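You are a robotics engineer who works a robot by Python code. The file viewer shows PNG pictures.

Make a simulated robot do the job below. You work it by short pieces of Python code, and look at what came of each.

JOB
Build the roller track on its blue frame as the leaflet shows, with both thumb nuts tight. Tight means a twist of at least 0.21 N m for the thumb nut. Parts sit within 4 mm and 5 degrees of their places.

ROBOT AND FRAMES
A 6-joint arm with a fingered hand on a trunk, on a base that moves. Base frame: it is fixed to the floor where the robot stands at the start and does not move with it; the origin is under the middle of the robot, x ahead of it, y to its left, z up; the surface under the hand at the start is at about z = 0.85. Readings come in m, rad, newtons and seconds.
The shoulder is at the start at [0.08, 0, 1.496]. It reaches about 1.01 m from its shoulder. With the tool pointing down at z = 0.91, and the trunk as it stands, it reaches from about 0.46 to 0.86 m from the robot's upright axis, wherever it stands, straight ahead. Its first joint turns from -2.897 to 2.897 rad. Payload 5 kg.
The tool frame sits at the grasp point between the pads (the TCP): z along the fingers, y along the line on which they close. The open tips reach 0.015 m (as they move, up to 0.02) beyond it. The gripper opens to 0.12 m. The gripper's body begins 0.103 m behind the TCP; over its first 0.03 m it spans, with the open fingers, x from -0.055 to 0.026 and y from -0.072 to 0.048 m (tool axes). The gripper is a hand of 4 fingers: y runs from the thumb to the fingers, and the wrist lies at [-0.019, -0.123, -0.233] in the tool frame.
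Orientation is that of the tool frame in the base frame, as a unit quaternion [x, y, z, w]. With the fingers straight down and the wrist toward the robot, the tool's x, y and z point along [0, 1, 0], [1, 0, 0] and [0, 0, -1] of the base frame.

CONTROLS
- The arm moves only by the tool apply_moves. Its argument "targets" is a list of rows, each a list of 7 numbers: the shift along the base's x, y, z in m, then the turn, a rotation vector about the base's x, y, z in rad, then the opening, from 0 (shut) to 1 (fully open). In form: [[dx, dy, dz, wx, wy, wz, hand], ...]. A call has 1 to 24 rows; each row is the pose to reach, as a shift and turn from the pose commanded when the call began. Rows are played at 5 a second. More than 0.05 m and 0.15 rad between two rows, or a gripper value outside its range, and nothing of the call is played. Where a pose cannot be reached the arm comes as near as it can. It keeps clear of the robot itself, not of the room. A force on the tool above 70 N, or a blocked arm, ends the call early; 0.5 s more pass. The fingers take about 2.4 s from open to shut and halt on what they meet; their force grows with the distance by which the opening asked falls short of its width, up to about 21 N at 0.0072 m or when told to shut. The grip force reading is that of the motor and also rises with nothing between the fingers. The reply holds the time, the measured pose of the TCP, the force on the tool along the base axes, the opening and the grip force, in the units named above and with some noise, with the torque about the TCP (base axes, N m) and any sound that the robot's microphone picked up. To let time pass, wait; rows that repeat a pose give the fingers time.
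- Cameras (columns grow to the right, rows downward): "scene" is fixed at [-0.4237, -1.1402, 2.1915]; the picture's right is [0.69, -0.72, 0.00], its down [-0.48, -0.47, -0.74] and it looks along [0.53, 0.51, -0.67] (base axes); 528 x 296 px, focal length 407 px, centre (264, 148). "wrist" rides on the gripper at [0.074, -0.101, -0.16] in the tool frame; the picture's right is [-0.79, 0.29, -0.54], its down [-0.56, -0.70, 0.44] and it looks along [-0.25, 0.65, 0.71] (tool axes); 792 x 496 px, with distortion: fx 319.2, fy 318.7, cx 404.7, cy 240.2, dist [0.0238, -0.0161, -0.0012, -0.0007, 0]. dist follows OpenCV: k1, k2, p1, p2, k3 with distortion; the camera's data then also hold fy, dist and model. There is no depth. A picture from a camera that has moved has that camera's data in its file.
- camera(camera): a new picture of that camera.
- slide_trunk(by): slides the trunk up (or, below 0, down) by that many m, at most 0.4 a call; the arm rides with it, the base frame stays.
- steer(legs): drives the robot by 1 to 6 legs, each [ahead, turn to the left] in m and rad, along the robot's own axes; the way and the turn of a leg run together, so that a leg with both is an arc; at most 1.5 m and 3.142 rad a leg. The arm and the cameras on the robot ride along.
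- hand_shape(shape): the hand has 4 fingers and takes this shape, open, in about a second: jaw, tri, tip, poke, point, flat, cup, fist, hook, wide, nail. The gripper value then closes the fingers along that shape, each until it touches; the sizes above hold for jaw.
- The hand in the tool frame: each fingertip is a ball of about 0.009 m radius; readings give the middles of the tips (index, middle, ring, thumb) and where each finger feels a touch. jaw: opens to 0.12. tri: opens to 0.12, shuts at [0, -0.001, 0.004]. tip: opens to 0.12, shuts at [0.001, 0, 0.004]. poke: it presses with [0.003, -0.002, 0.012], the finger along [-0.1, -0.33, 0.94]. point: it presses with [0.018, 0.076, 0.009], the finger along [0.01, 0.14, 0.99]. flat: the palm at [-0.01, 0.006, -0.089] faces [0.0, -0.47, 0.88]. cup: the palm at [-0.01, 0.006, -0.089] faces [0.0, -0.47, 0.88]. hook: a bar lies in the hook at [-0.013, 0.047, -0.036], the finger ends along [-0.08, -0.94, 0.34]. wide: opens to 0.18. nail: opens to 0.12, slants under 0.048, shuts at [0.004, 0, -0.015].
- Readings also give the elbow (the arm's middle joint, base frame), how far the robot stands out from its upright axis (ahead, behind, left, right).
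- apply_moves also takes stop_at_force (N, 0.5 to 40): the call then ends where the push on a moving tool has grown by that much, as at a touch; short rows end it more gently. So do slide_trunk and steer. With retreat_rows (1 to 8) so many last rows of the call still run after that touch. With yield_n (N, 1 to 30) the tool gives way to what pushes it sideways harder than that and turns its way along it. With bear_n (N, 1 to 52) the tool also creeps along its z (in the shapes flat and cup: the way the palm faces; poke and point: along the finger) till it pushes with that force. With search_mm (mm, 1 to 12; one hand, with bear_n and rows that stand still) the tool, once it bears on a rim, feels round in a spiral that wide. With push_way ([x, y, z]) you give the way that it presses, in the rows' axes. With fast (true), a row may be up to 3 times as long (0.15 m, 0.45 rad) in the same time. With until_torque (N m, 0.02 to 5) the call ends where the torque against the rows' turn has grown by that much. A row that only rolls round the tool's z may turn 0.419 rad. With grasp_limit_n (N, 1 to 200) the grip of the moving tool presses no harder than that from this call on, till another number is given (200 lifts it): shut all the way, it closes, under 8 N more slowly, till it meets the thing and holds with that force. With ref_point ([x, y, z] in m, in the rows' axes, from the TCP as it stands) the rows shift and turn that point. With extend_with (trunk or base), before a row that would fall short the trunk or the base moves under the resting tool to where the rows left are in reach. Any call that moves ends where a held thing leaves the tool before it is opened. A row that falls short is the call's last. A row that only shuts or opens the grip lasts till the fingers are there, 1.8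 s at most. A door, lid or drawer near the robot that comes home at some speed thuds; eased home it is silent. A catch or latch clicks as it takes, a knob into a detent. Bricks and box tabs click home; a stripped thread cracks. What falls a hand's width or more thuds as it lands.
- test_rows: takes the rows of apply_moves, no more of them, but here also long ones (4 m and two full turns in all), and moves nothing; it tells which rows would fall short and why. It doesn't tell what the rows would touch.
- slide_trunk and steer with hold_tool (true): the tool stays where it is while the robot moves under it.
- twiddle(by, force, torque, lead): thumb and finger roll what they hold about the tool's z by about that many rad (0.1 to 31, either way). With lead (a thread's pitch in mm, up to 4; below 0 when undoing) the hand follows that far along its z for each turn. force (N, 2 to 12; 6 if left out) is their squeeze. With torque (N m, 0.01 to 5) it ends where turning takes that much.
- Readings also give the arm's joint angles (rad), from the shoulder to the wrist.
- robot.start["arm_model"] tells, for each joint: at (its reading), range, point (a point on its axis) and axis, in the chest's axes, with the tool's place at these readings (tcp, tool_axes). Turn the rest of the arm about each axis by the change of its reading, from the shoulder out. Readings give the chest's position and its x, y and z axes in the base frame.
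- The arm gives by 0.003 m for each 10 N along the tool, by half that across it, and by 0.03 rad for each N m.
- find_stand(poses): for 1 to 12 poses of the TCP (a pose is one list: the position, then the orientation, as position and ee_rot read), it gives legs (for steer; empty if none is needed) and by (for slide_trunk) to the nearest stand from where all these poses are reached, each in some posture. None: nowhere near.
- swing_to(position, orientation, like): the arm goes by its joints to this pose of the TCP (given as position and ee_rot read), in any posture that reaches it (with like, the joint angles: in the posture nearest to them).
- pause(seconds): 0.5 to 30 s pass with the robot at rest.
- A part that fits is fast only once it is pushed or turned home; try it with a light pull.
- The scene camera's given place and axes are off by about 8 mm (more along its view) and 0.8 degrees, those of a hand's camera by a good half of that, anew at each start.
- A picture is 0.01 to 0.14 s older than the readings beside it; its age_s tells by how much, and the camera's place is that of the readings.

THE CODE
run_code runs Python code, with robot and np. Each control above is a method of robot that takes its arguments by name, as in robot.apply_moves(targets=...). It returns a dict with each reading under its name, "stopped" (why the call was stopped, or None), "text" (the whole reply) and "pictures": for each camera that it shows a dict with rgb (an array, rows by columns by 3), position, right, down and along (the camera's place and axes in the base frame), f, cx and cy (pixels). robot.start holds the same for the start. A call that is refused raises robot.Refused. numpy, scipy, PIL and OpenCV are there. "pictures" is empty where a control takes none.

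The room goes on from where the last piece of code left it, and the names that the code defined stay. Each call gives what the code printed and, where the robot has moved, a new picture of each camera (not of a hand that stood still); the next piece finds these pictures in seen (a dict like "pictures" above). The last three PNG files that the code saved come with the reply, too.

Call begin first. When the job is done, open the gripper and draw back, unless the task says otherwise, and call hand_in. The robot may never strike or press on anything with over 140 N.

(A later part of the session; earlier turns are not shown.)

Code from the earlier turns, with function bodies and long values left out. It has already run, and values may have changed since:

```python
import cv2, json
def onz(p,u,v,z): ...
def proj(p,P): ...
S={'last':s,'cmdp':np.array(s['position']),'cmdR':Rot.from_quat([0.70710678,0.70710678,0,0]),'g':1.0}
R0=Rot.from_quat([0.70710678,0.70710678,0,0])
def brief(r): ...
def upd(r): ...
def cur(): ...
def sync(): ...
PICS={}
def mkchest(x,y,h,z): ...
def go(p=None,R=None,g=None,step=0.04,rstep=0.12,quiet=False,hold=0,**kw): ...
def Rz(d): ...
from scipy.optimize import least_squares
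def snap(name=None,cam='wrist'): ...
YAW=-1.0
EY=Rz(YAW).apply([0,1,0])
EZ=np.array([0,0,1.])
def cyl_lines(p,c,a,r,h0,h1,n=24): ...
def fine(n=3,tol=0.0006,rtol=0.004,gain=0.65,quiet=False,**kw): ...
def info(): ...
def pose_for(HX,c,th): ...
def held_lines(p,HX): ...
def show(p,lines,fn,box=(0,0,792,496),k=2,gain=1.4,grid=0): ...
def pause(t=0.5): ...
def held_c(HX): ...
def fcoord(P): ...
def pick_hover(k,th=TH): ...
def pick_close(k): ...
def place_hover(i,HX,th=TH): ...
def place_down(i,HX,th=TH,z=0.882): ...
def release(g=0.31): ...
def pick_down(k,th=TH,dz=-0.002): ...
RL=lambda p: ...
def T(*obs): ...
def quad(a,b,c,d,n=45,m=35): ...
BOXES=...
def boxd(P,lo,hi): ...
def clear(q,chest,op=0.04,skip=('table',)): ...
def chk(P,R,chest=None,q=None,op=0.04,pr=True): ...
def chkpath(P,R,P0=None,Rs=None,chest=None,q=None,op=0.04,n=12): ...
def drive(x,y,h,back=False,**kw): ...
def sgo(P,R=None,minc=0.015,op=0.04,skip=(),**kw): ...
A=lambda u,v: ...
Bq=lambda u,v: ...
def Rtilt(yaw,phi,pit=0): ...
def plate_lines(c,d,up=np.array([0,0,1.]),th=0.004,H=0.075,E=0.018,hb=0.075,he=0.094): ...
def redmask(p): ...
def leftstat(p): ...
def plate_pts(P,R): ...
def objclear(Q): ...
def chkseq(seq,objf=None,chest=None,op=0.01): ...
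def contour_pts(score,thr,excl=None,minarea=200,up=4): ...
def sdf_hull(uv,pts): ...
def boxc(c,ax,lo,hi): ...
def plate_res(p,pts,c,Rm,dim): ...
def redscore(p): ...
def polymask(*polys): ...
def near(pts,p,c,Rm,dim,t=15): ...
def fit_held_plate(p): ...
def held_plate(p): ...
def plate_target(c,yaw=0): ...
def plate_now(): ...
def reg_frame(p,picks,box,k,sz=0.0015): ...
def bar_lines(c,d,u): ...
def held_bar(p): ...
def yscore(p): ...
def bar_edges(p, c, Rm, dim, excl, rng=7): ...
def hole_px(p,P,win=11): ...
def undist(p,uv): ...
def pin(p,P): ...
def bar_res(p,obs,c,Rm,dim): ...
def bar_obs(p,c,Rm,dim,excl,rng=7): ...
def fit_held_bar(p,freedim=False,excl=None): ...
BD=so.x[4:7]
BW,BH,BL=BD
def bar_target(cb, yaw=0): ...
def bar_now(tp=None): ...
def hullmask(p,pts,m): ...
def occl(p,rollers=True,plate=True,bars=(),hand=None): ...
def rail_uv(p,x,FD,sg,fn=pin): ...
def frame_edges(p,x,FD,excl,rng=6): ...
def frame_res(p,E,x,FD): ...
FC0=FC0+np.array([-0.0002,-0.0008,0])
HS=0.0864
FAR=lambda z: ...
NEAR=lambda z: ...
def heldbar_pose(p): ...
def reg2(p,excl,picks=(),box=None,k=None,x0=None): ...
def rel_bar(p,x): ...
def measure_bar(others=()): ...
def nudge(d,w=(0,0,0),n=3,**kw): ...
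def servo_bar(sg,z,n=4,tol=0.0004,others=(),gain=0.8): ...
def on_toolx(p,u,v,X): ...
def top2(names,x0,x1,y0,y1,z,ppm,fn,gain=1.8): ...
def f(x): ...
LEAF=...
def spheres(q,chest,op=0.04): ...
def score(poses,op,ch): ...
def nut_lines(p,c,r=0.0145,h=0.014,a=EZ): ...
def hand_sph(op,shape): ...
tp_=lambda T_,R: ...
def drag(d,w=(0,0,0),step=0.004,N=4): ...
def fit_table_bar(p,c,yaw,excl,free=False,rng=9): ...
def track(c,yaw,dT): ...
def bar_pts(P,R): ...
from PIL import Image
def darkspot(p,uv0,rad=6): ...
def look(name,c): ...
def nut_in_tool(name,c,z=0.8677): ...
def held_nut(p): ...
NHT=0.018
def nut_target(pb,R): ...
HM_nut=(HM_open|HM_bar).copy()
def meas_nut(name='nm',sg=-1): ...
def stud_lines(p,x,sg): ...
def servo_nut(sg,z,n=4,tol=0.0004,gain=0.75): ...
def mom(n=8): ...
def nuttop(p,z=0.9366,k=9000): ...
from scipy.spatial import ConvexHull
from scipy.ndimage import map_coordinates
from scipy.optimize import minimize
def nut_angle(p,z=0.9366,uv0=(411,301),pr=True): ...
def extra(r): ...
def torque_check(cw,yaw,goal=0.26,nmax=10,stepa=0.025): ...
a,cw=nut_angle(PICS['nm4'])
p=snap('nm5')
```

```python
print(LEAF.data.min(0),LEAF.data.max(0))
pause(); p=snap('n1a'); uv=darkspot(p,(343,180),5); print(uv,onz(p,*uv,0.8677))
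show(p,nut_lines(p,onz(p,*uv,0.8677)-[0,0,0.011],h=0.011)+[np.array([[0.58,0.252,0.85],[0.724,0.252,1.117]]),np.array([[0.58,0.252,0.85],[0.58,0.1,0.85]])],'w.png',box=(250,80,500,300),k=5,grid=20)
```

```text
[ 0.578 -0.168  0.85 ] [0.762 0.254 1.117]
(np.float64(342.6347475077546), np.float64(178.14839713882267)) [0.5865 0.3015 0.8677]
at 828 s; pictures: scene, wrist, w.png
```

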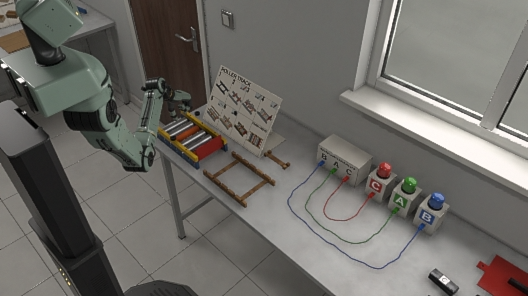

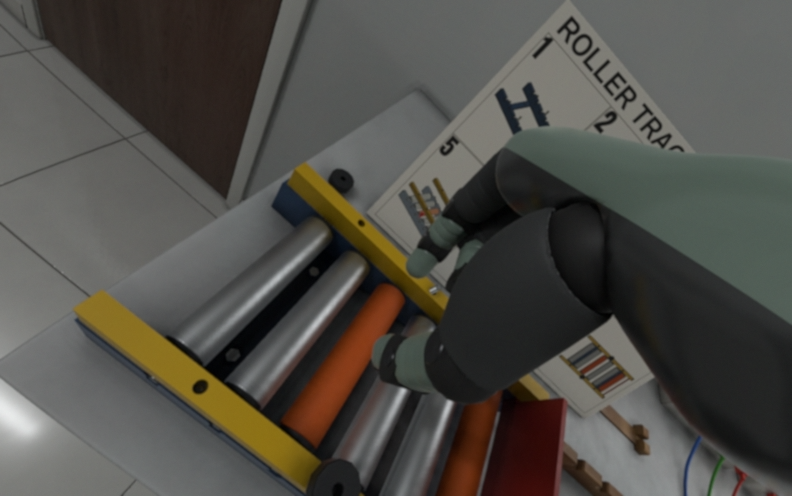

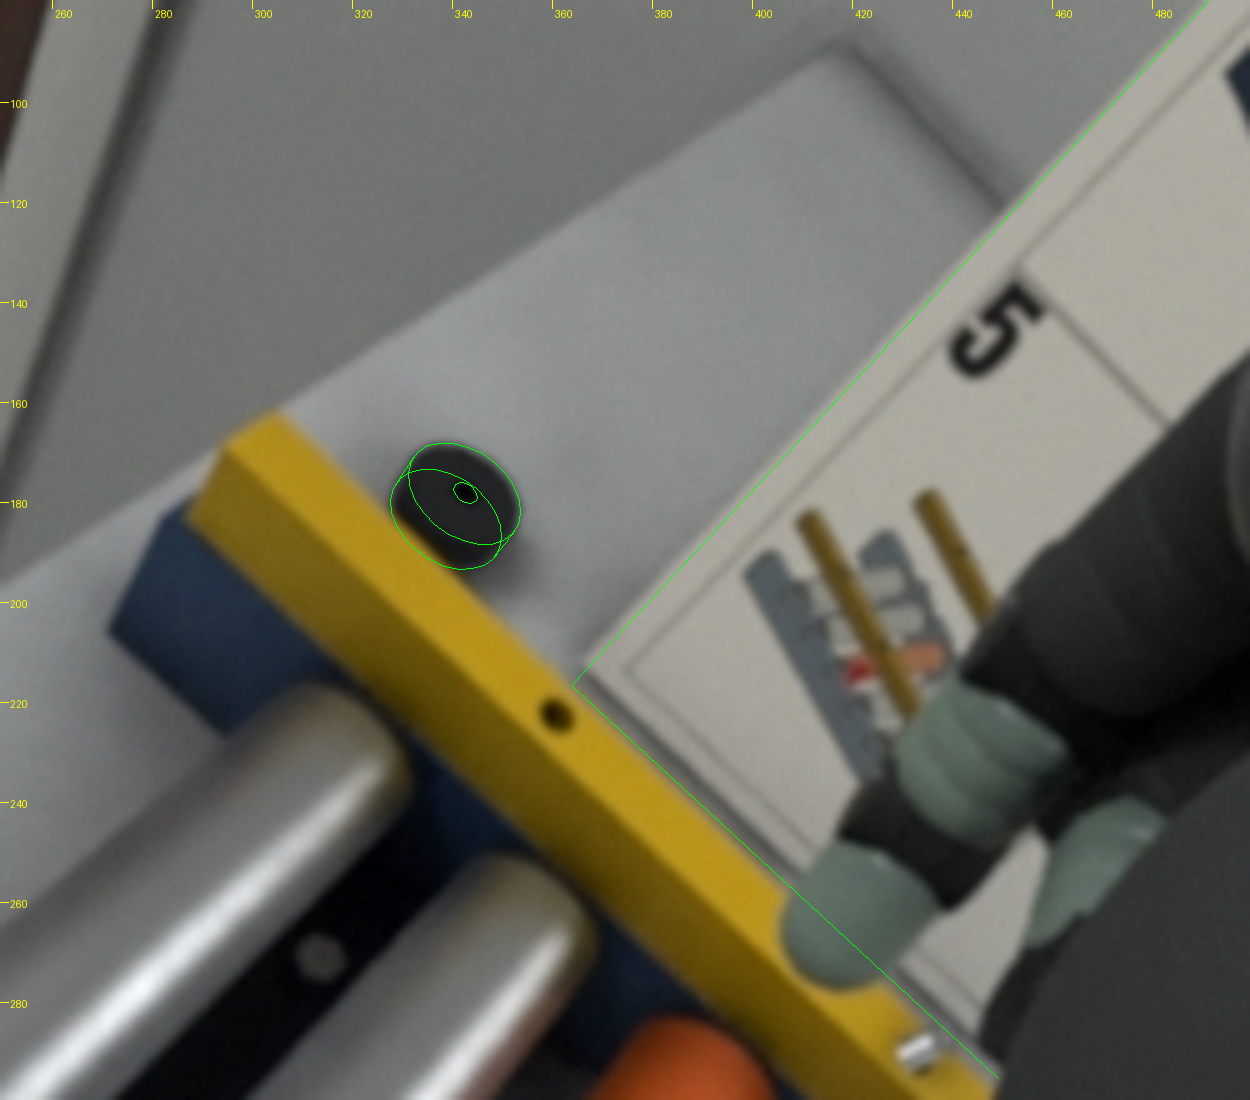

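```python
BOXES['frame']=([0.324,-0.02,0.85],[0.518,0.333,0.919])
BOXES['nutN']=([0.318,0.143,0.91],[0.35,0.175,0.938])
cN1=np.array([0.5865,0.3015,0.8677])
for bx in (-0.05,-0.02):
    ch=mkchest(bx,-0.167,0.02,1.495); print(bx)
    for yw in (0,15,30,45,60):
        print(' ',yw,end=' '); chk(np.array([cN1[0],cN1[1],0.867]),Rz(yw)*R0,ch,None,0.042)
nut_angle(p,0.8677,uv)
```

```text
-0.05
  0 [0.586 0.302 0.867] q [-0.78  0.74  0.    0.59 -0.57 -0.93  1.06] err 0.0001 marg 0.553 {'leaf': (0.002, 'curl'), 'frame': (0.002, 'thumb'), 'table': (0.014, 'fing'), 'brace': (0.054, 'curl')}
  15 [0.586 0.302 0.867] q [-0.73  0.66  0.    0.74 -0.39 -0.85  0.67] err 0.0 marg 0.705 {'leaf': (0.007, 'palm'), 'frame': (0.004, 'thumb'), 'table': (0.014, 'fing'), 'brace': (0.061, 'curl')}
  30 [0.586 0.302 0.867] q [-0.68  0.63  0.    0.79 -0.15 -0.79  0.25] err 0.0 marg 0.752 {'leaf': (0.012, 'palm'), 'frame': (0.009, 'thumb'), 'table': (0.014, 'fing'), 'brace': (0.062, 'curl')}
  45 [0.586 0.302 0.867] q [-0.63  0.65  0.    0.75  0.12 -0.77 -0.2 ] err 0.0 marg 0.716 {'leaf': (0.013, 'curl'), 'frame': (0.016, 'thumb'), 'table': (0.014, 'fing'), 'brace': (0.066, 'curl')}
  60 [0.586 0.302 0.867] q [-0.58  0.72  0.    0.62  0.38 -0.78 -0.64] err 0.0 marg 0.581 {'leaf': (0.017, 'ttip'), 'frame': (0.025, 'thumb'), 'table': (0.014, 'fing'), 'brace': (0.065, 'thumb')}
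-0.02
  0 [0.586 0.302 0.867] q [-0.82  0.63  0.    0.78 -0.55 -1.02  1.03] err 0.0 marg 0.748 {'leaf': (0.002, 'curl'), 'frame': (0.002, 'thumb'), 'table': (0.014, 'fing'), 'brace': (0.054, 'curl')}
  15 [0.586 0.302 0.867] q [-0.77  0.57  0.    0.9  -0.39 -0.93  0.68] err 0.0 marg 0.865 {'leaf': (0.007, 'palm'), 'frame': (0.004, 'thumb'), 'table': (0.014, 'fing'), 'brace': (0.061, 'curl')}
  30 [0.586 0.302 0.867] q [-0.71  0.54  0.    0.94 -0.17 -0.86  0.28] err 0.0 marg 0.908 {'leaf': (0.012, 'palm'), 'frame': (0.009, 'thumb'), 'table': (0.014, 'fing'), 'brace': (0.062, 'curl')}
  45 [0.586 0.302 0.867] q [-0.66  0.56  0.    0.92  0.09 -0.84 -0.14] err 0.0 marg 0.887 {'leaf': (0.013, 'curl'), 'frame': (0.016, 'thumb'), 'table': (0.014, 'fing'), 'brace': (0.066, 'curl')}
  60 [0.586 0.302 0.867] q [-0.61  0.61  0.    0.83  0.33 -0.86 -0.56] err 0.0001 marg 0.798 {'leaf': (0.017, 'ttip'), 'frame': (0.025, 'thumb'), 'table': (0.014, 'fing'), 'brace': (0.065, 'thumb')}
flat normal yaw [-5.48 -0.68 -0.13 14.22  8.48] score 0.596 centre [0.5859 0.3014 0.8677]
at 828 s; pictures: none, as the robot has not moved
```

```python
sgo([0.37,0.21,1.01],Rz(25)*R0,step=0.03)
r=upd(robot.steer(legs=[[0.135,0]])); print(r['stopped']); r=pause(); sync(); print(r['robot x, y, heading'],r['position'],r['joint angles'])
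R1n=Rz(54)*R0
S['g']=0.35
sgo([0.56,0.30,0.98],R1n,step=0.025,rstep=0.08,op=0.042)
sgo([0.585,0.303,0.925],R1n,step=0.015,op=0.042,stop_at_force=3); fine(2)
p,w=nut_in_tool('n1b',cN1); a1,w=nut_angle(p,0.8677,proj(p,np.array([w]))[0])
show(p,nut_lines(p,w-[0,0,0.011],h=0.011),'w.png',box=(250,180,520,420),k=4,grid=20)
```

```text
chk err 0.0001 marg 0.573 {}
t 829.1 pos [0.3709, 0.2095, 1.0102] rot [0.535, 0.845, 0.0, 0.003] F [0.1, 0.0, 0.1] M [0.0, 0.02, 0.03] w 0.0444 gf 0.0 stop None
None
[-0.0364, -0.1728, 0.016] [0.5073, 0.2118, 1.0107] [-0.688, 0.3, 0.0, 1.761, -0.162, -1.433, 0.237]
  chk err 0 marg 0.596 {}
t 833.1 pos [0.5609, 0.2991, 0.9804] rot [0.309, 0.951, 0.0, -0.001] F [-0.3, 0.0, -0.3] M [-0.01, 0.0, 0.01] w 0.0421 gf 0.0 stop None
  chk err 0.0001 marg 0.822 {'leaf': (0.036, 'curl'), 'frame': (0.035, 'ttip')}
t 836.0 pos [0.5874, 0.3044, 0.9237] rot [0.308, 0.951, -0.001, -0.001] F [-0.3, 0.5, -0.1] M [-0.01, 0.05, 0.0] w 0.0421 gf 0.2 stop None
 DEV [ 0.0024  0.0014 -0.0013] [-0.0013  0.0025  0.0019]
fine [0.5838 0.3026 0.9254] err [-0.0012 -0.0004  0.0004] [-0.0013  0.0025  0.0019]
n1b [366.9 325.4] [0.5846 0.3008 0.8677] tool [-0.0008  0.0008  0.0578]
flat normal yaw [-7.79  0.3   0.55 13.94 12.61] score 0.517 centre [0.5849 0.3014 0.8677]
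at 838 s; pictures: scene, wrist, w.png
```

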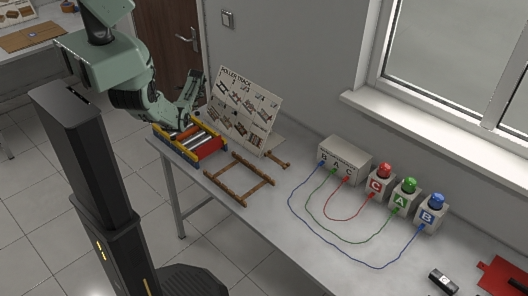

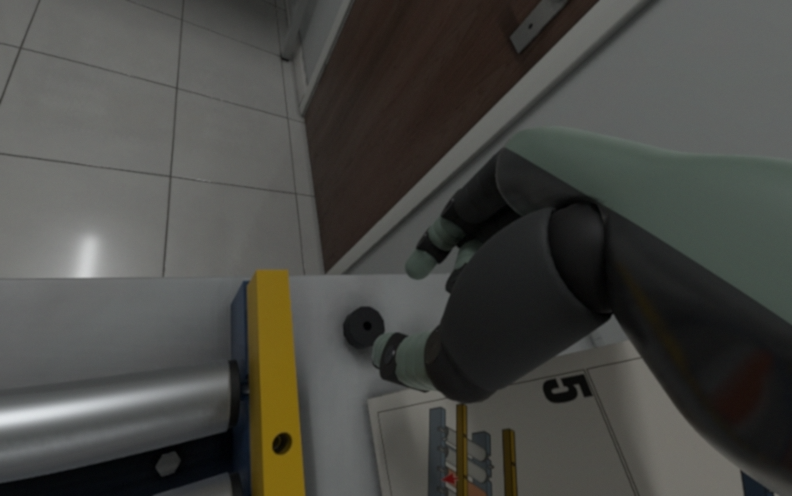

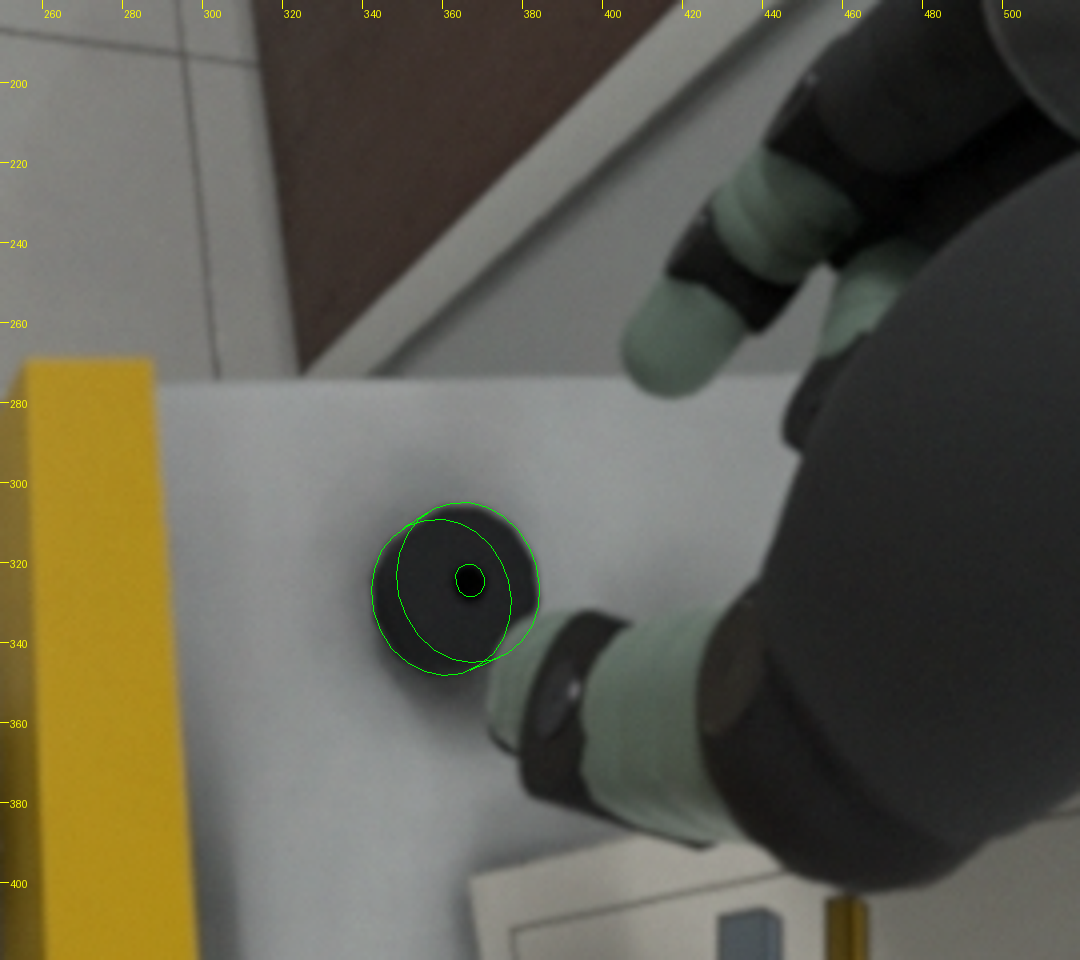

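```python
R1n=Rz(52.5)*R0
w=np.array([0.5848,0.3012,0.8677])
sgo([w[0],w[1],0.89],R1n,step=0.008,op=0.042,minc=0.008,stop_at_force=2.5); fine(2,stop_at_force=2.5)
p,w=nut_in_tool('n1c',w)
sgo([w[0],w[1],0.8672],R1n,step=0.005,op=0.042,minc=0.008,stop_at_force=2.5); fine(2,stop_at_force=2.5)
p,w=nut_in_tool('n1d',w); a1,w=nut_angle(p,0.8677,proj(p,np.array([w]))[0]); print(S['last']['mean force'],S['last'].get('touch'),S['last']['fingertips'])
show(p,nut_lines(p,w-[0,0,0.011],h=0.011),'w.png',box=(320,200,520,400),k=5,grid=20,gain=1.8)
```

```text
chk err 0.0001 marg 0.864 {'leaf': (0.021, 'curl'), 'frame': (0.024, 'thumb'), 'table': (0.037, 'fing')}
t 839.8 pos [0.5849, 0.3008, 0.8917] rot [0.321, 0.947, 0.002, 0.001] F [0.1, 0.9, -0.2] M [0.01, -0.02, 0.02] w 0.0421 gf 0.1 stop None
fine [0.586  0.2999 0.8892] err [ 0.0012 -0.0013 -0.0008] [ 0.0044 -0.0057  0.0009]
n1c [389.9 309.4] [0.5855 0.3022 0.8677] tool [0.0006 0.0023 0.0238]
  chk err 0.0001 marg 0.758 {'leaf': (0.016, 'curl'), 'frame': (0.019, 'thumb'), 'table': (0.014, 'fing')}
t 843.2 pos [0.585, 0.301, 0.8693] rot [0.321, 0.947, 0.003, 0.001] F [-0.4, 0.3, 0.4] M [-0.01, 0.0, -0.02] w 0.0421 gf 0.1 stop None
fine [0.5849 0.3021 0.8666] err [-0.0006 -0.0001 -0.0006] [0.0006 0.0019 0.0009]
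n1d [411.2 300.1] [0.5853 0.3025 0.8677] tool [-0.      0.0009 -0.0008]
flat normal yaw [-4.51  0.59  0.51 14.35 11.55] score 0.476 centre [0.5859 0.303  0.8677]
[0.2, -0.32, -0.02] None [[0.0001, 0.0283, 0.0044], [-0.0119, -0.0039, -0.0564], [-0.0326, -0.0088, -0.0645], [0.0003, -0.0312, 0.0031]]
at 845 s; pictures: scene, wrist, w.png
```

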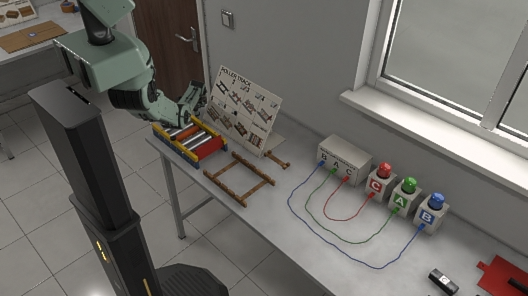

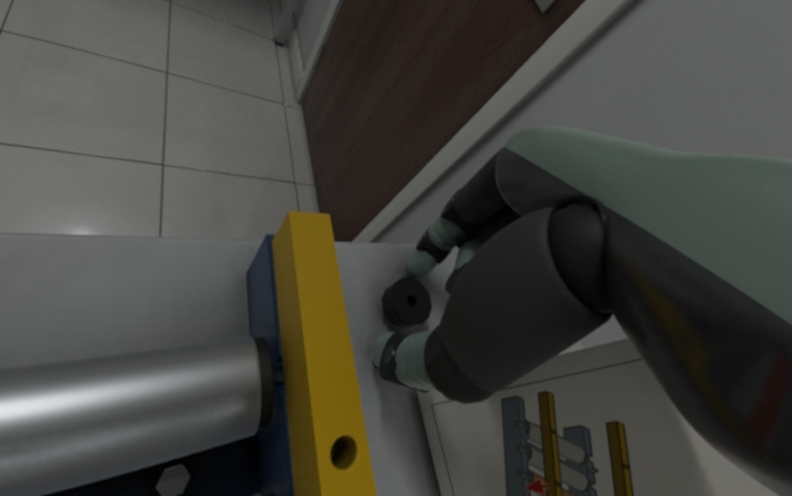

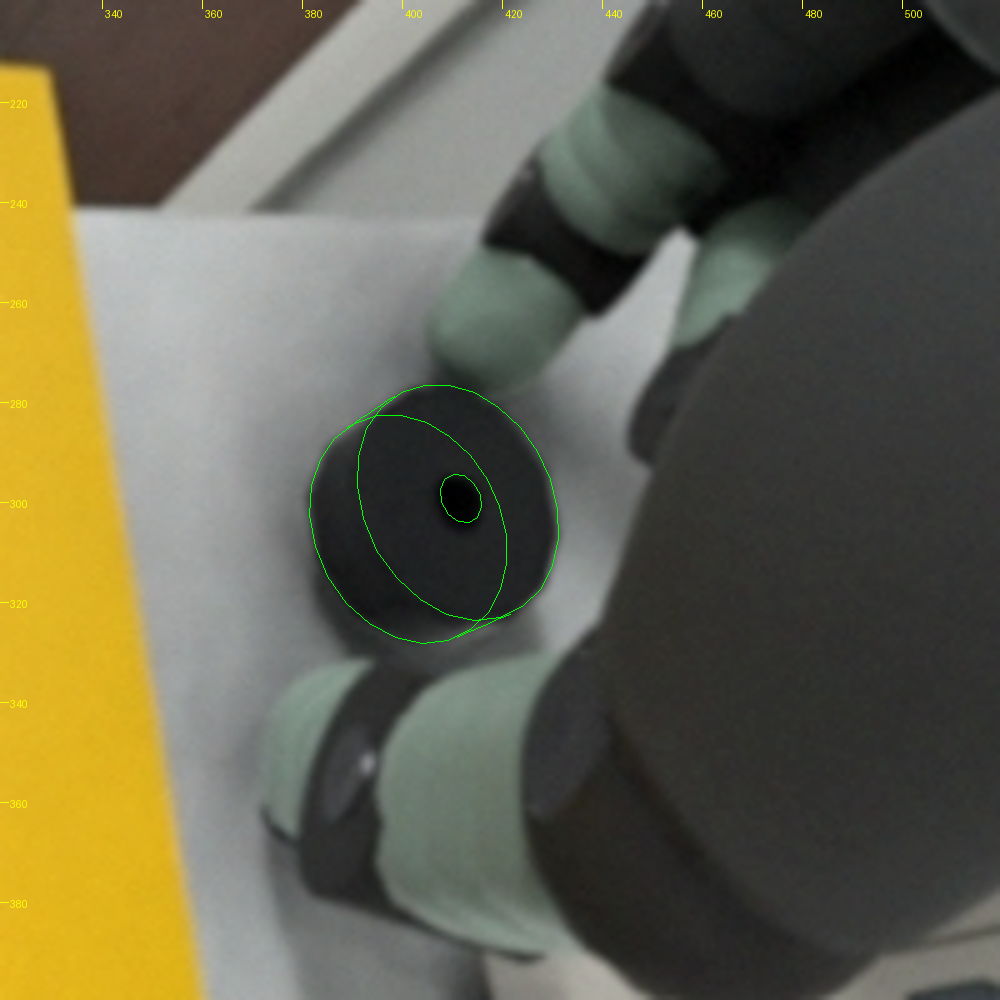

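```python
r=go(g=0.0,hold=3,grasp_limit_n=7); r=pause(); print(r['fingertips'],r['mean force'])
p,w=nut_in_tool('n1e',w); t,Rt=p['tp']; NH=dict(c=Rt.inv().apply(w-t),u=Rt.inv().apply(EZ))
r=go(g=0.0,hold=1,grasp_limit_n=10)
sync(); r=go(S['cmdp']+[0,0,0.03],step=0.008,stop_at_force=4); r=go(S['cmdp']+[-0.008,0,0.06],step=0.015,stop_at_force=4); r=pause(); print(r['fingertips'],r['touch'],r['mean force'])
p=snap('n1f'); print(NH,darkspot(p,(411,300),7))
a=show(p,held_nut(p),None,box=(350,240,470,360),k=6,grid=20,gain=2.5); b=show(p,[],None,box=(350,240,470,360),k=6,grid=20,gain=2.5)
W=Image.new('RGB',(1440,720)); W.paste(a,(0,0)); W.paste(b,(720,0)); W.save('w.png')
```

```text
t 847.2 pos [0.5851, 0.3023, 0.8667] rot [0.321, 0.947, 0.0, -0.001] F [0.4, 0.2, -0.3] M [0.02, 0.0, 0.0] w 0.0273 gf 7.1 stop None
  > touch: [[0.0018, 0.012, 0.0043], -, -, [0.0016, -0.0157, 0.003]]
[[0.0026, 0.0188, 0.0039], [-0.0114, -0.0031, -0.0692], [-0.0331, -0.0065, -0.077], [-0.0002, -0.0243, 0.0027]] [0.34, -0.48, -0.08]
n1e [409.8 303.8] [0.5838 0.3006 0.8677] tool [ 0.0001 -0.0018 -0.0007]
t 848.9 pos [0.5851, 0.3023, 0.8667] rot [0.321, 0.947, 0.0, -0.001] F [-0.2, -0.2, 0.0] M [0.01, 0.03, 0.0] w 0.0241 gf 9.4 stop None
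  > touch: [[0.0011, 0.012, 0.005], -, -, [0.0024, -0.0151, 0.003]]
t 850.5 pos [0.5846, 0.3041, 0.8973] rot [0.321, 0.947, 0.0, -0.001] F [-0.3, -0.1, -0.1] M [0.01, -0.01, -0.01] w 0.0248 gf 10.1 stop None
  > touch: [[0.0012, 0.0127, 0.0046], -, -, [0.0022, -0.0153, 0.0031]]
t 853.4 pos [0.5781, 0.3028, 0.9569] rot [0.321, 0.947, 0.0, -0.001] F [-0.3, 1.3, 0.4] M [-0.02, -0.05, -0.01] w 0.0239 gf 10.3 stop None
  > touch: [[0.0008, 0.0127, 0.0042], -, -, [0.0006, -0.0159, 0.0027]]
[[0.0027, 0.0192, 0.0048], [-0.0114, -0.0031, -0.0692], [-0.0328, -0.0058, -0.0788], [-0.0002, -0.0225, 0.0026]] [[0.0006, 0.0136, 0.0047], None, None, [0.0003, -0.0153, 0.0026]] [-0.18, -0.58, -0.53]
{'c': array([ 0.0001, -0.0018, -0.0007]), 'u': array([ 0.0014, -0.0006, -1.    ])} (np.float64(410.2281228936074), np.float64(303.10097721046293))
at 854 s; pictures: scene, wrist, w.png
```

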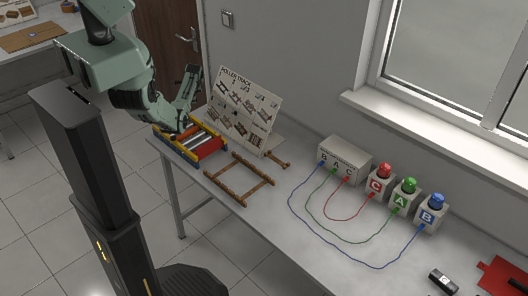

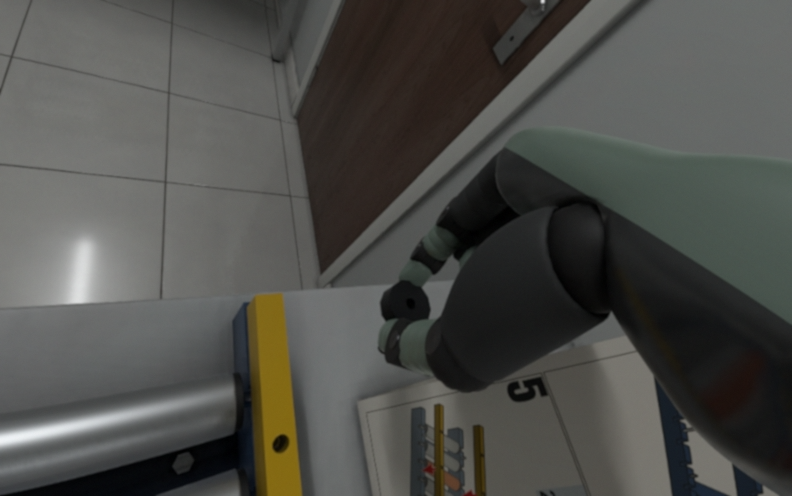

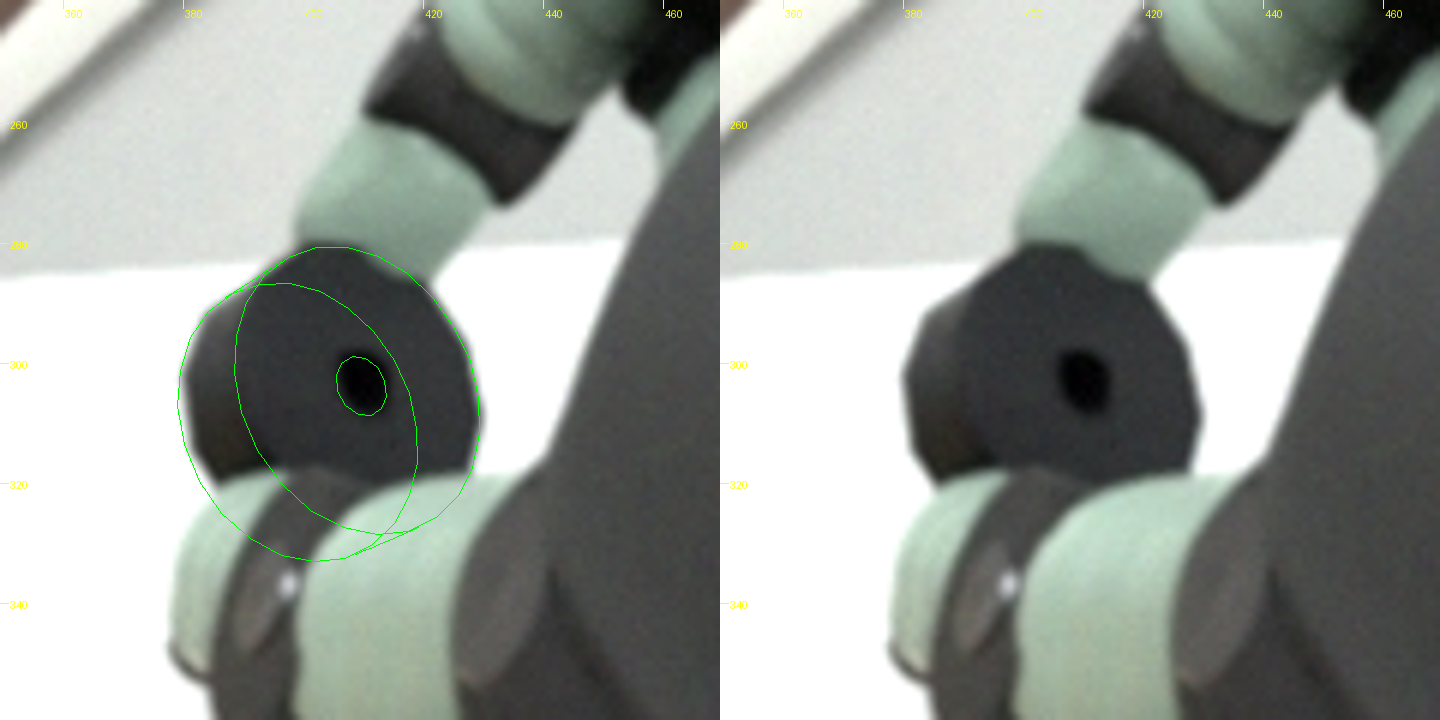

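```python
def upd_NH(p):
    uv=darkspot(p,(411,301),7); t,Rt=p['tp']; o=Rt.inv().apply(p['position']-t); d=Rt.inv().apply(np.ravel(onz(p,*uv,t[2]))-p['position'])
    s=(NH['c'][2]-o[2])/d[2]; NH['c']=o+d*s; print('NH',NH['c'])
upd_NH(p); NH['u']=np.array([0,0,-1.])
RS2=Rz(YAW+3)*R0
sgo([0.52,0.25,0.985],Rz(30)*R0,step=0.02,rstep=0.08,op=0.03)
sgo(nut_target(FAR(0.96),RS2),RS2,step=0.02,rstep=0.08,op=0.03); fine(2)
p,x,o=meas_nut('fm',1); upd_NH(p)
show(p,held_nut(p)+stud_lines(p,x,1)+bar_lines(FAR(0.8946+BH)+x[:3],EY,EZ),'w.png',box=(220,160,520,400),k=4,gain=1.6,grid=20)
```

```text
NH [-0.0001 -0.0012 -0.0007]
  chk err 0 marg 0.686 {'frame': (0.038, 'ttip')}
t 855.4 pos [0.5208, 0.2505, 0.9878] rot [0.501, 0.865, 0.002, 0.001] F [0.9, 0.0, 0.0] M [0.05, 0.0, 0.01] w 0.0239 gf 9.7 stop None
  > touch: [[0.0011, 0.0134, 0.0055], -, -, [0.0016, -0.0158, 0.0028]]
  chk err 0 marg 0.535 {'frame': (0.043, 'ttip')}
t 857.4 pos [0.5075, 0.1569, 0.9772] rot [0.696, 0.718, 0.001, 0.001] F [0.3, 0.3, 0.5] M [0.01, 0.02, 0.02] w 0.0239 gf 10.1 stop None
  > touch: [[0.0011, 0.0137, 0.0053], -, -, [0.0016, -0.0155, 0.0029]]
fine [0.5087 0.1533 0.9794] err [ 0.0002 -0.0018  0.0021] [-0.0028 -0.0029 -0.0038]
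frame [-0.0011  0.0005 -0.      0.0004] sd [0.0008 0.0006 0.001  0.0047] {1: 23} rms 0.18
nut bottom rel stud [ 0.0026 -0.0033  0.9607] axis [-0.0025  0.003   1.    ]
NH [ 0.0004 -0.0012 -0.0007]
at 859 s; pictures: scene, wrist, w.png
```

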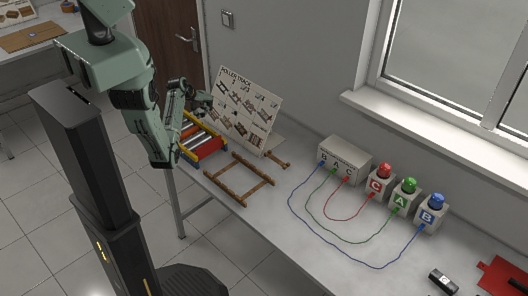

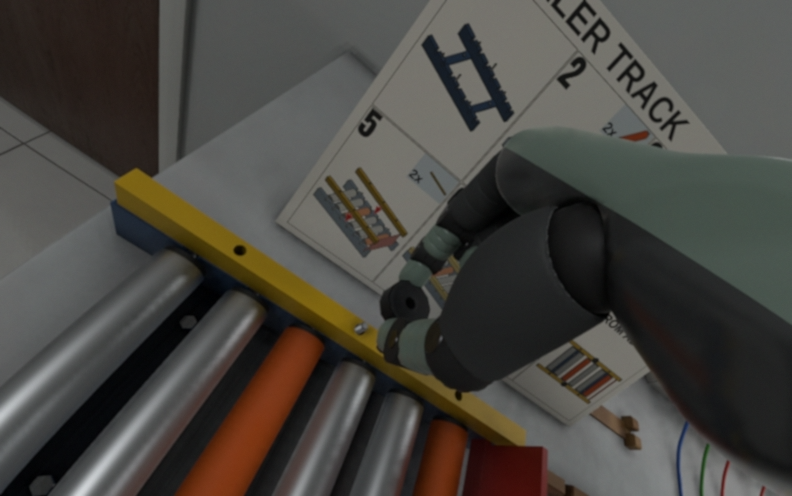

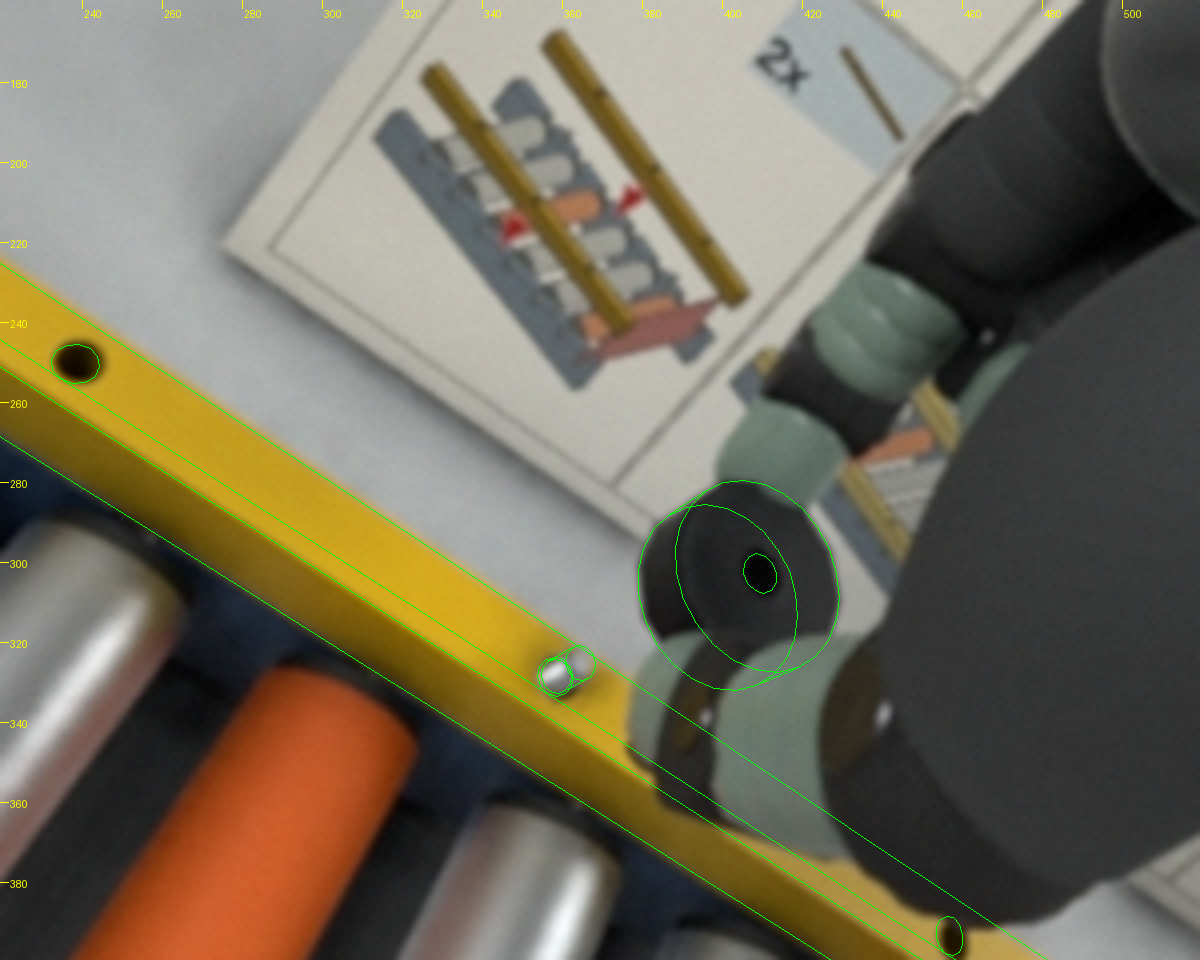

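```python
def fit_far(p):
    c=FAR(0.8946+BH); yaw=YAW; excl=cv2.dilate(HM_nut,np.ones((7,7),'u1'))
    for it in range(3):
        Rm=Rz(yaw).as_matrix(); e,hs=bar_obs(p,c,Rm,BD,excl,8 if it==0 else 4)
        hs=[(h,uv) for h,uv in hs if not excl[int(uv[1]),int(uv[0])] and abs(h)>0.01]
        def f(x): return np.r_[bar_res(p,(e,hs),c+x[:3],Rz(yaw+x[3]).as_matrix(),BD),(c[2]+x[2]-0.8946-BH)/0.0007,x[:2]/0.02]
        so=least_squares(f,np.zeros(4),x_scale=[1e-3]*3+[.3],loss='soft_l1'); c=c+so.x[:3]; yaw+=so.x[3]
    print(' bar',c,round(yaw,2),len(e),len(hs),round(np.std(so.fun),2)); return c,yaw
cb,yb=fit_far(p)
sp=FC0+x[:3]+Rz(YAW+np.degrees(x[3])).apply([HS,0,0]); sp[2]=0.928
uvs=proj(p,np.array([sp]))[0]; print(uvs)
SOFF=onz(p,*uvs,cb[2]+0.0097)-cb; print('stud top rel bar',SOFF)
def meas_far(name='fm'):
    pause(); p=snap(name); c,yw=fit_far(p); upd_NH(p); t,Rt=p['tp']
    nb=t+Rt.apply(NH['c']-NH['u']*NHT); o=nb-(c+SOFF*[1,1,0]); o[2]+=0.8946+BH; print('nut bottom rel stud',o,'axis',Rt.apply(NH['u'])); return p,c,o
def servo_far(z,n=4,tol=0.0004,gain=0.75):
    for i in range(n+1):
        p,c,o=meas_far(); e=np.array([0,0,z])-o
        if (np.linalg.norm(e[:2])<tol and abs(e[2])<0.0015) or i==n: break
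        ax=p['tp'][1].apply(NH['u']); w=np.cross(ax,EZ)*0.6
        nudge(e*[gain,gain,0.95],w,stop_at_force=2.5)
    return p,c,o
p,c,o=servo_far(0.945,n=1); 
p,c,o=servo_far(0.933)
show(p,held_nut(p)+cyl_lines(p,c+SOFF*[1,1,0],EZ,0.003,0,0.0097,12)+bar_lines(c,EY,EZ),'w.png',box=(220,160,520,400),k=4,gain=1.6,grid=20)
```

```text
bar [0.5055 0.155  0.9198] -1.33 144 1 0.32
[364.6527 325.2356]
stud top rel bar [-0.0001  0.001   0.0097]
 bar [0.5057 0.1548 0.9196] -1.33 145 1 0.3
NH [ 0.0004 -0.0012 -0.0007]
nut bottom rel stud [ 0.0028 -0.003   0.9592] axis [-0.0026  0.0032  1.    ]
 bar [0.506  0.1556 0.919 ] -1.31 140 1 0.27
NH [ 0.0004 -0.0012 -0.0007]
nut bottom rel stud [ 0.0009 -0.0005  0.9446] axis [-0.0051  0.0027  1.    ]
 bar [0.506  0.1556 0.919 ] -1.32 141 1 0.28
NH [ 0.0004 -0.0012 -0.0007]
nut bottom rel stud [ 0.0009 -0.0005  0.9446] axis [-0.005   0.0027  1.    ]
 bar [0.5049 0.155  0.9207] -1.25 142 1 0.37
NH [ 0.0002 -0.0013 -0.0007]
nut bottom rel stud [-0.001   0.0007  0.9333] axis [ 0.0049 -0.0033  1.    ]
 bar [0.505  0.1542 0.9195] -1.36 148 1 0.29
NH [ 0.0002 -0.0013 -0.0007]
nut bottom rel stud [ 0.0015 -0.0003  0.9331] axis [-0.0029  0.0014  1.    ]
 bar [0.5065 0.1539 0.9215] -1.28 146 1 0.45
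NH [ 0.0006 -0.0015 -0.0007]
nut bottom rel stud [-0.      0.0005  0.9329] axis [-0.0022  0.0039  1.    ]
 bar [0.5054 0.1555 0.9218] -1.35 145 1 0.51
NH [ 0.0005 -0.0014 -0.0007]
nut bottom rel stud [-0.0001  0.0007  0.9329] axis [ 0.0049 -0.004   1.    ]
at 867 s; pictures: scene, wrist, w.png
```

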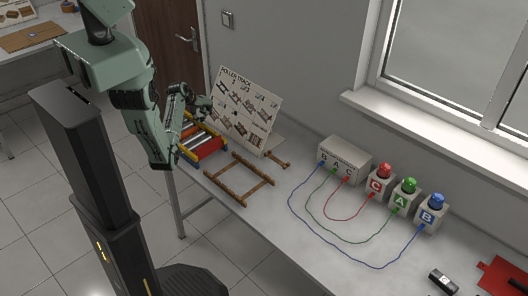

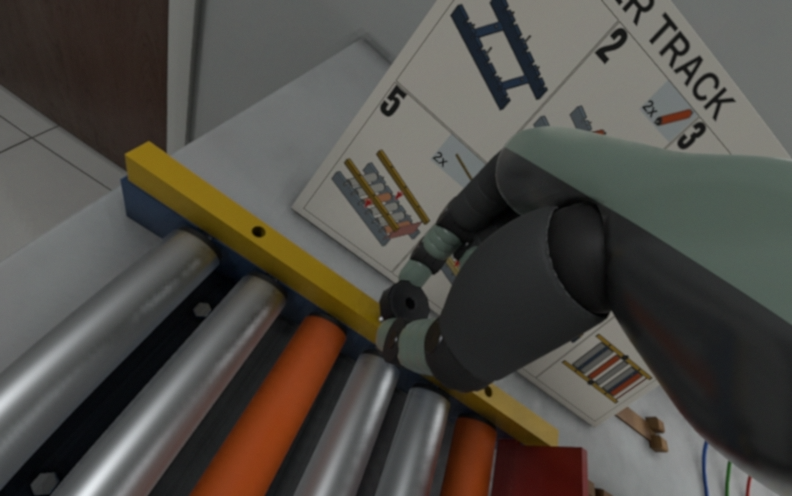

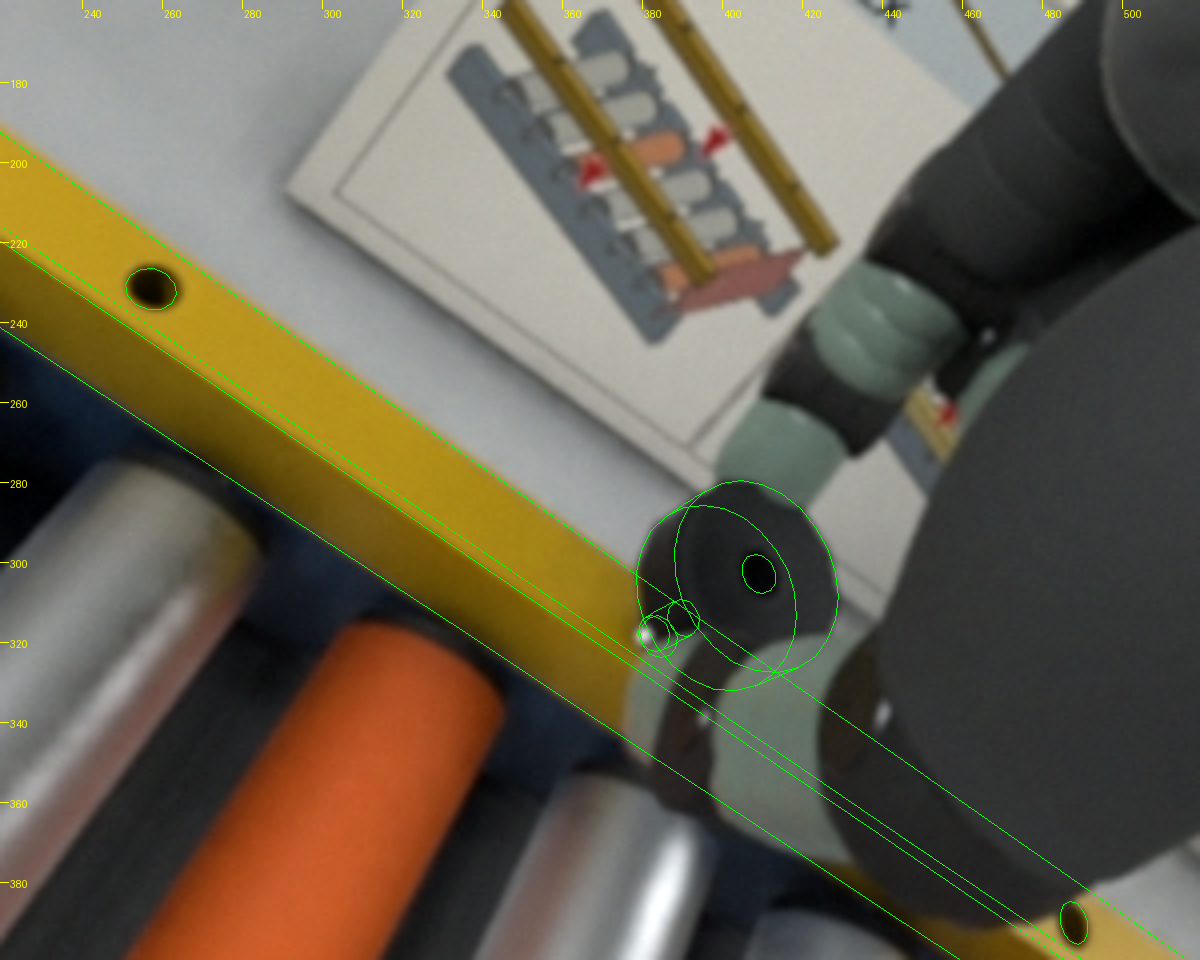

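```python
sync()
r=go(S['cmdp']+[0,-0.0007,-0.016],step=0.001,stop_at_force=2.5)
r=pause(); brief(r); print(r['mean force'],r['touch'])
p,c,o=meas_far()
show(p,held_nut(p)+cyl_lines(p,c+SOFF*[1,1,0],EZ,0.003,0,0.0097,12),'w.png',box=(320,220,500,380),k=6,gain=1.8,grid=20)
```

```text
STOP stopped in row 15: the force on the tool changed by as much as was asked; the commanded pose now lies on the row's line, as far along as the tool got []
t 870.7 pos [0.5077, 0.1549, 0.941] rot [0.692, 0.722, 0.0, -0.002] F [-0.7, 2.2, -1.5] M [-0.02, 0.01, 0.0] w 0.0241 gf 10.6 stop stopped in row 15: the force on the tool changed by as much as was asked; the commanded pose now lies on the row's line, as far along as the tool got
  > touch: [[0.001, 0.0137, 0.0045], -, -, [0.0011, -0.0164, 0.0033]]
t 871.2 pos [0.5077, 0.1549, 0.941] rot [0.692, 0.722, 0.0, -0.002] F [-1.2, 2.1, -0.5] M [0.05, -0.03, 0.02] w 0.0241 gf 9.8 stop None
[-0.73, 2.32, -0.92] [[0.0015, 0.0119, 0.0051], None, None, [0.0021, -0.0161, 0.0027]]
 bar [0.506  0.1543 0.9206] -1.35 148 1 0.37
NH [ 0.001  -0.0017 -0.0007]
nut bottom rel stud [-0.0001 -0.0001  0.921 ] axis [ 0.0025 -0.0032  1.    ]
at 872 s; pictures: scene, wrist, w.png
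```

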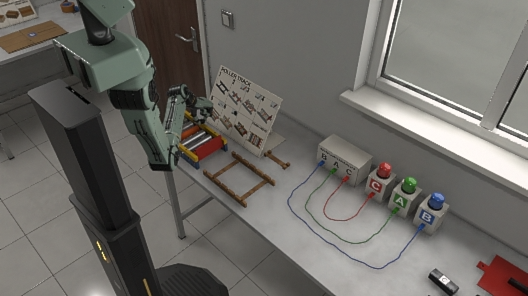

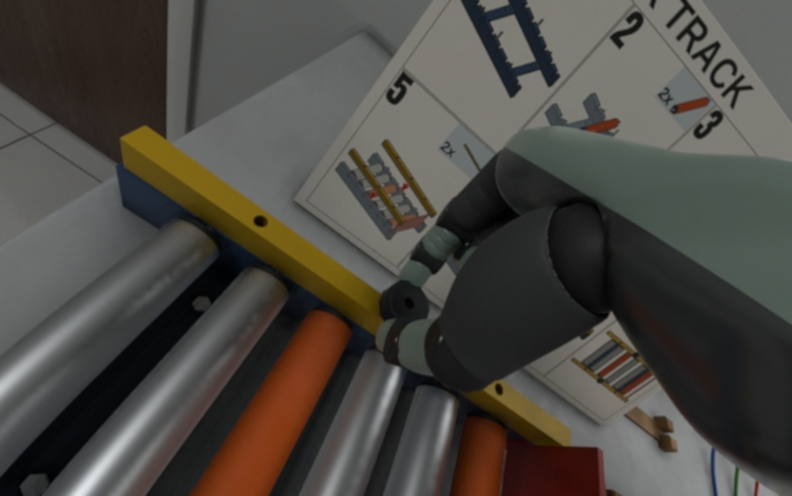

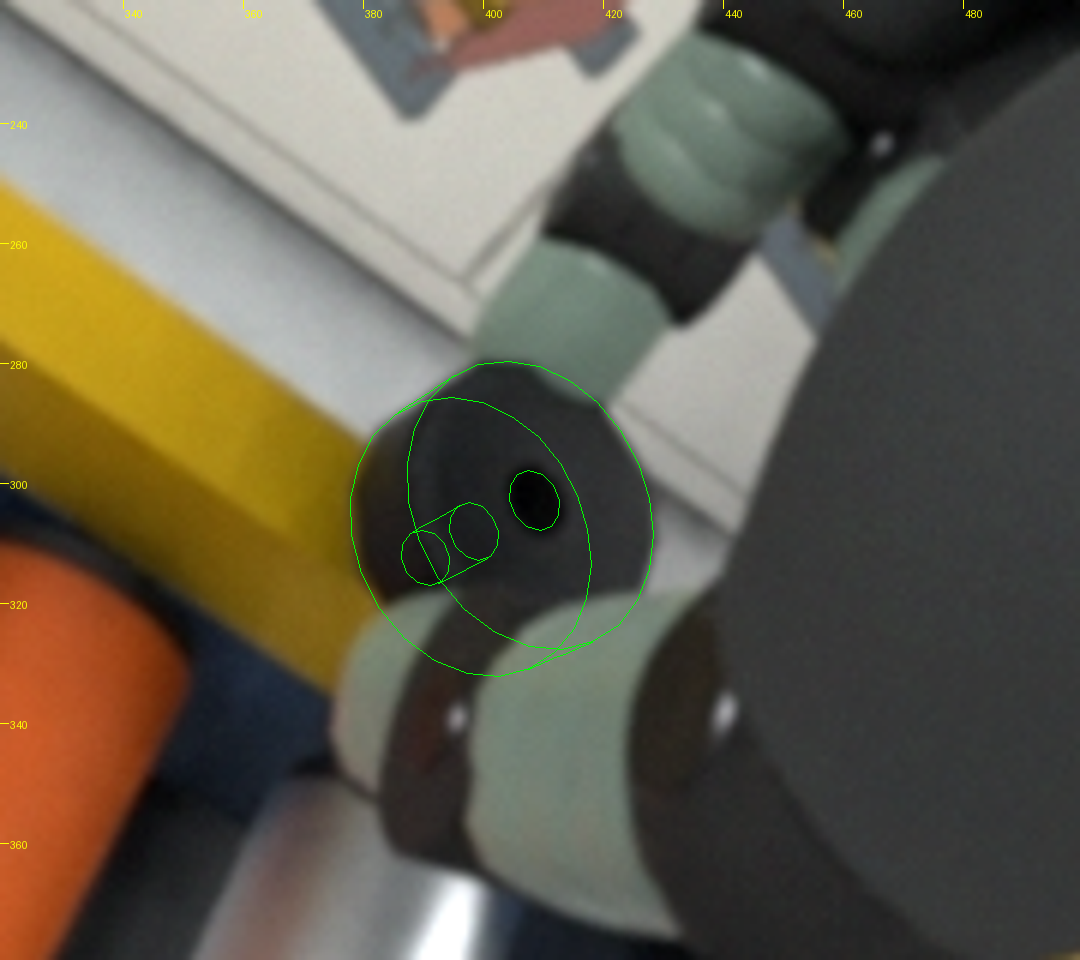

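```python
nudge([-0.0008,0.0008,0.0])
r=pause(); print(r['position'],r['mean force'])
r=upd(robot.apply_moves(targets=[[0,0,0,0,0,0,0.0]]*5,bear_n=3)); sync(); brief(r); print(r['mean force'],extra(r))
p,c,o=meas_far('fm0')
r=upd(robot.twiddle(by=6.28,force=6,torque=0.12,lead=1.0)); sync(); brief(r); print(extra(r))
p,c,o=meas_far('fm1')
show(p,held_nut(p),'w.png',box=(320,220,500,380),k=6,gain=1.8,grid=20)
```

```text
[0.5075, 0.1549, 0.9409] [1.59, 2.24, -0.55]
t 874.2 pos [0.5071, 0.1559, 0.9409] rot [0.692, 0.722, 0.001, -0.002] F [1.1, 1.1, 4.1] M [0.05, -0.02, 0.0] w 0.0245 gf 10.1 stop None
[1.43, 1.85, 2.05] []
 bar [0.5049 0.1546 0.9201] -1.28 150 1 0.32
NH [ 0.0005 -0.001  -0.0007]
nut bottom rel stud [ 0.0004 -0.0003  0.9203] axis [ 0.0031 -0.0042  1.    ]
t 893.3 pos [0.5068, 0.1551, 0.9367] rot [0.693, 0.721, -0.001, -0.003] F [-0.1, -0.3, -0.4] M [0.01, 0.03, -0.01] w 0.0297 gf 0.1 stop None
['fingers rolled: 6.231', 'strokes: 9']
 bar [0.5055 0.1544 0.9198] -1.33 150 1 0.38
NH [ 0.0005  0.001  -0.0007]
nut bottom rel stud [ 0.0012 -0.0007  0.9178] axis [ 0.0031 -0.0033  1.    ]
at 894 s; pictures: scene, wrist, w.png
```

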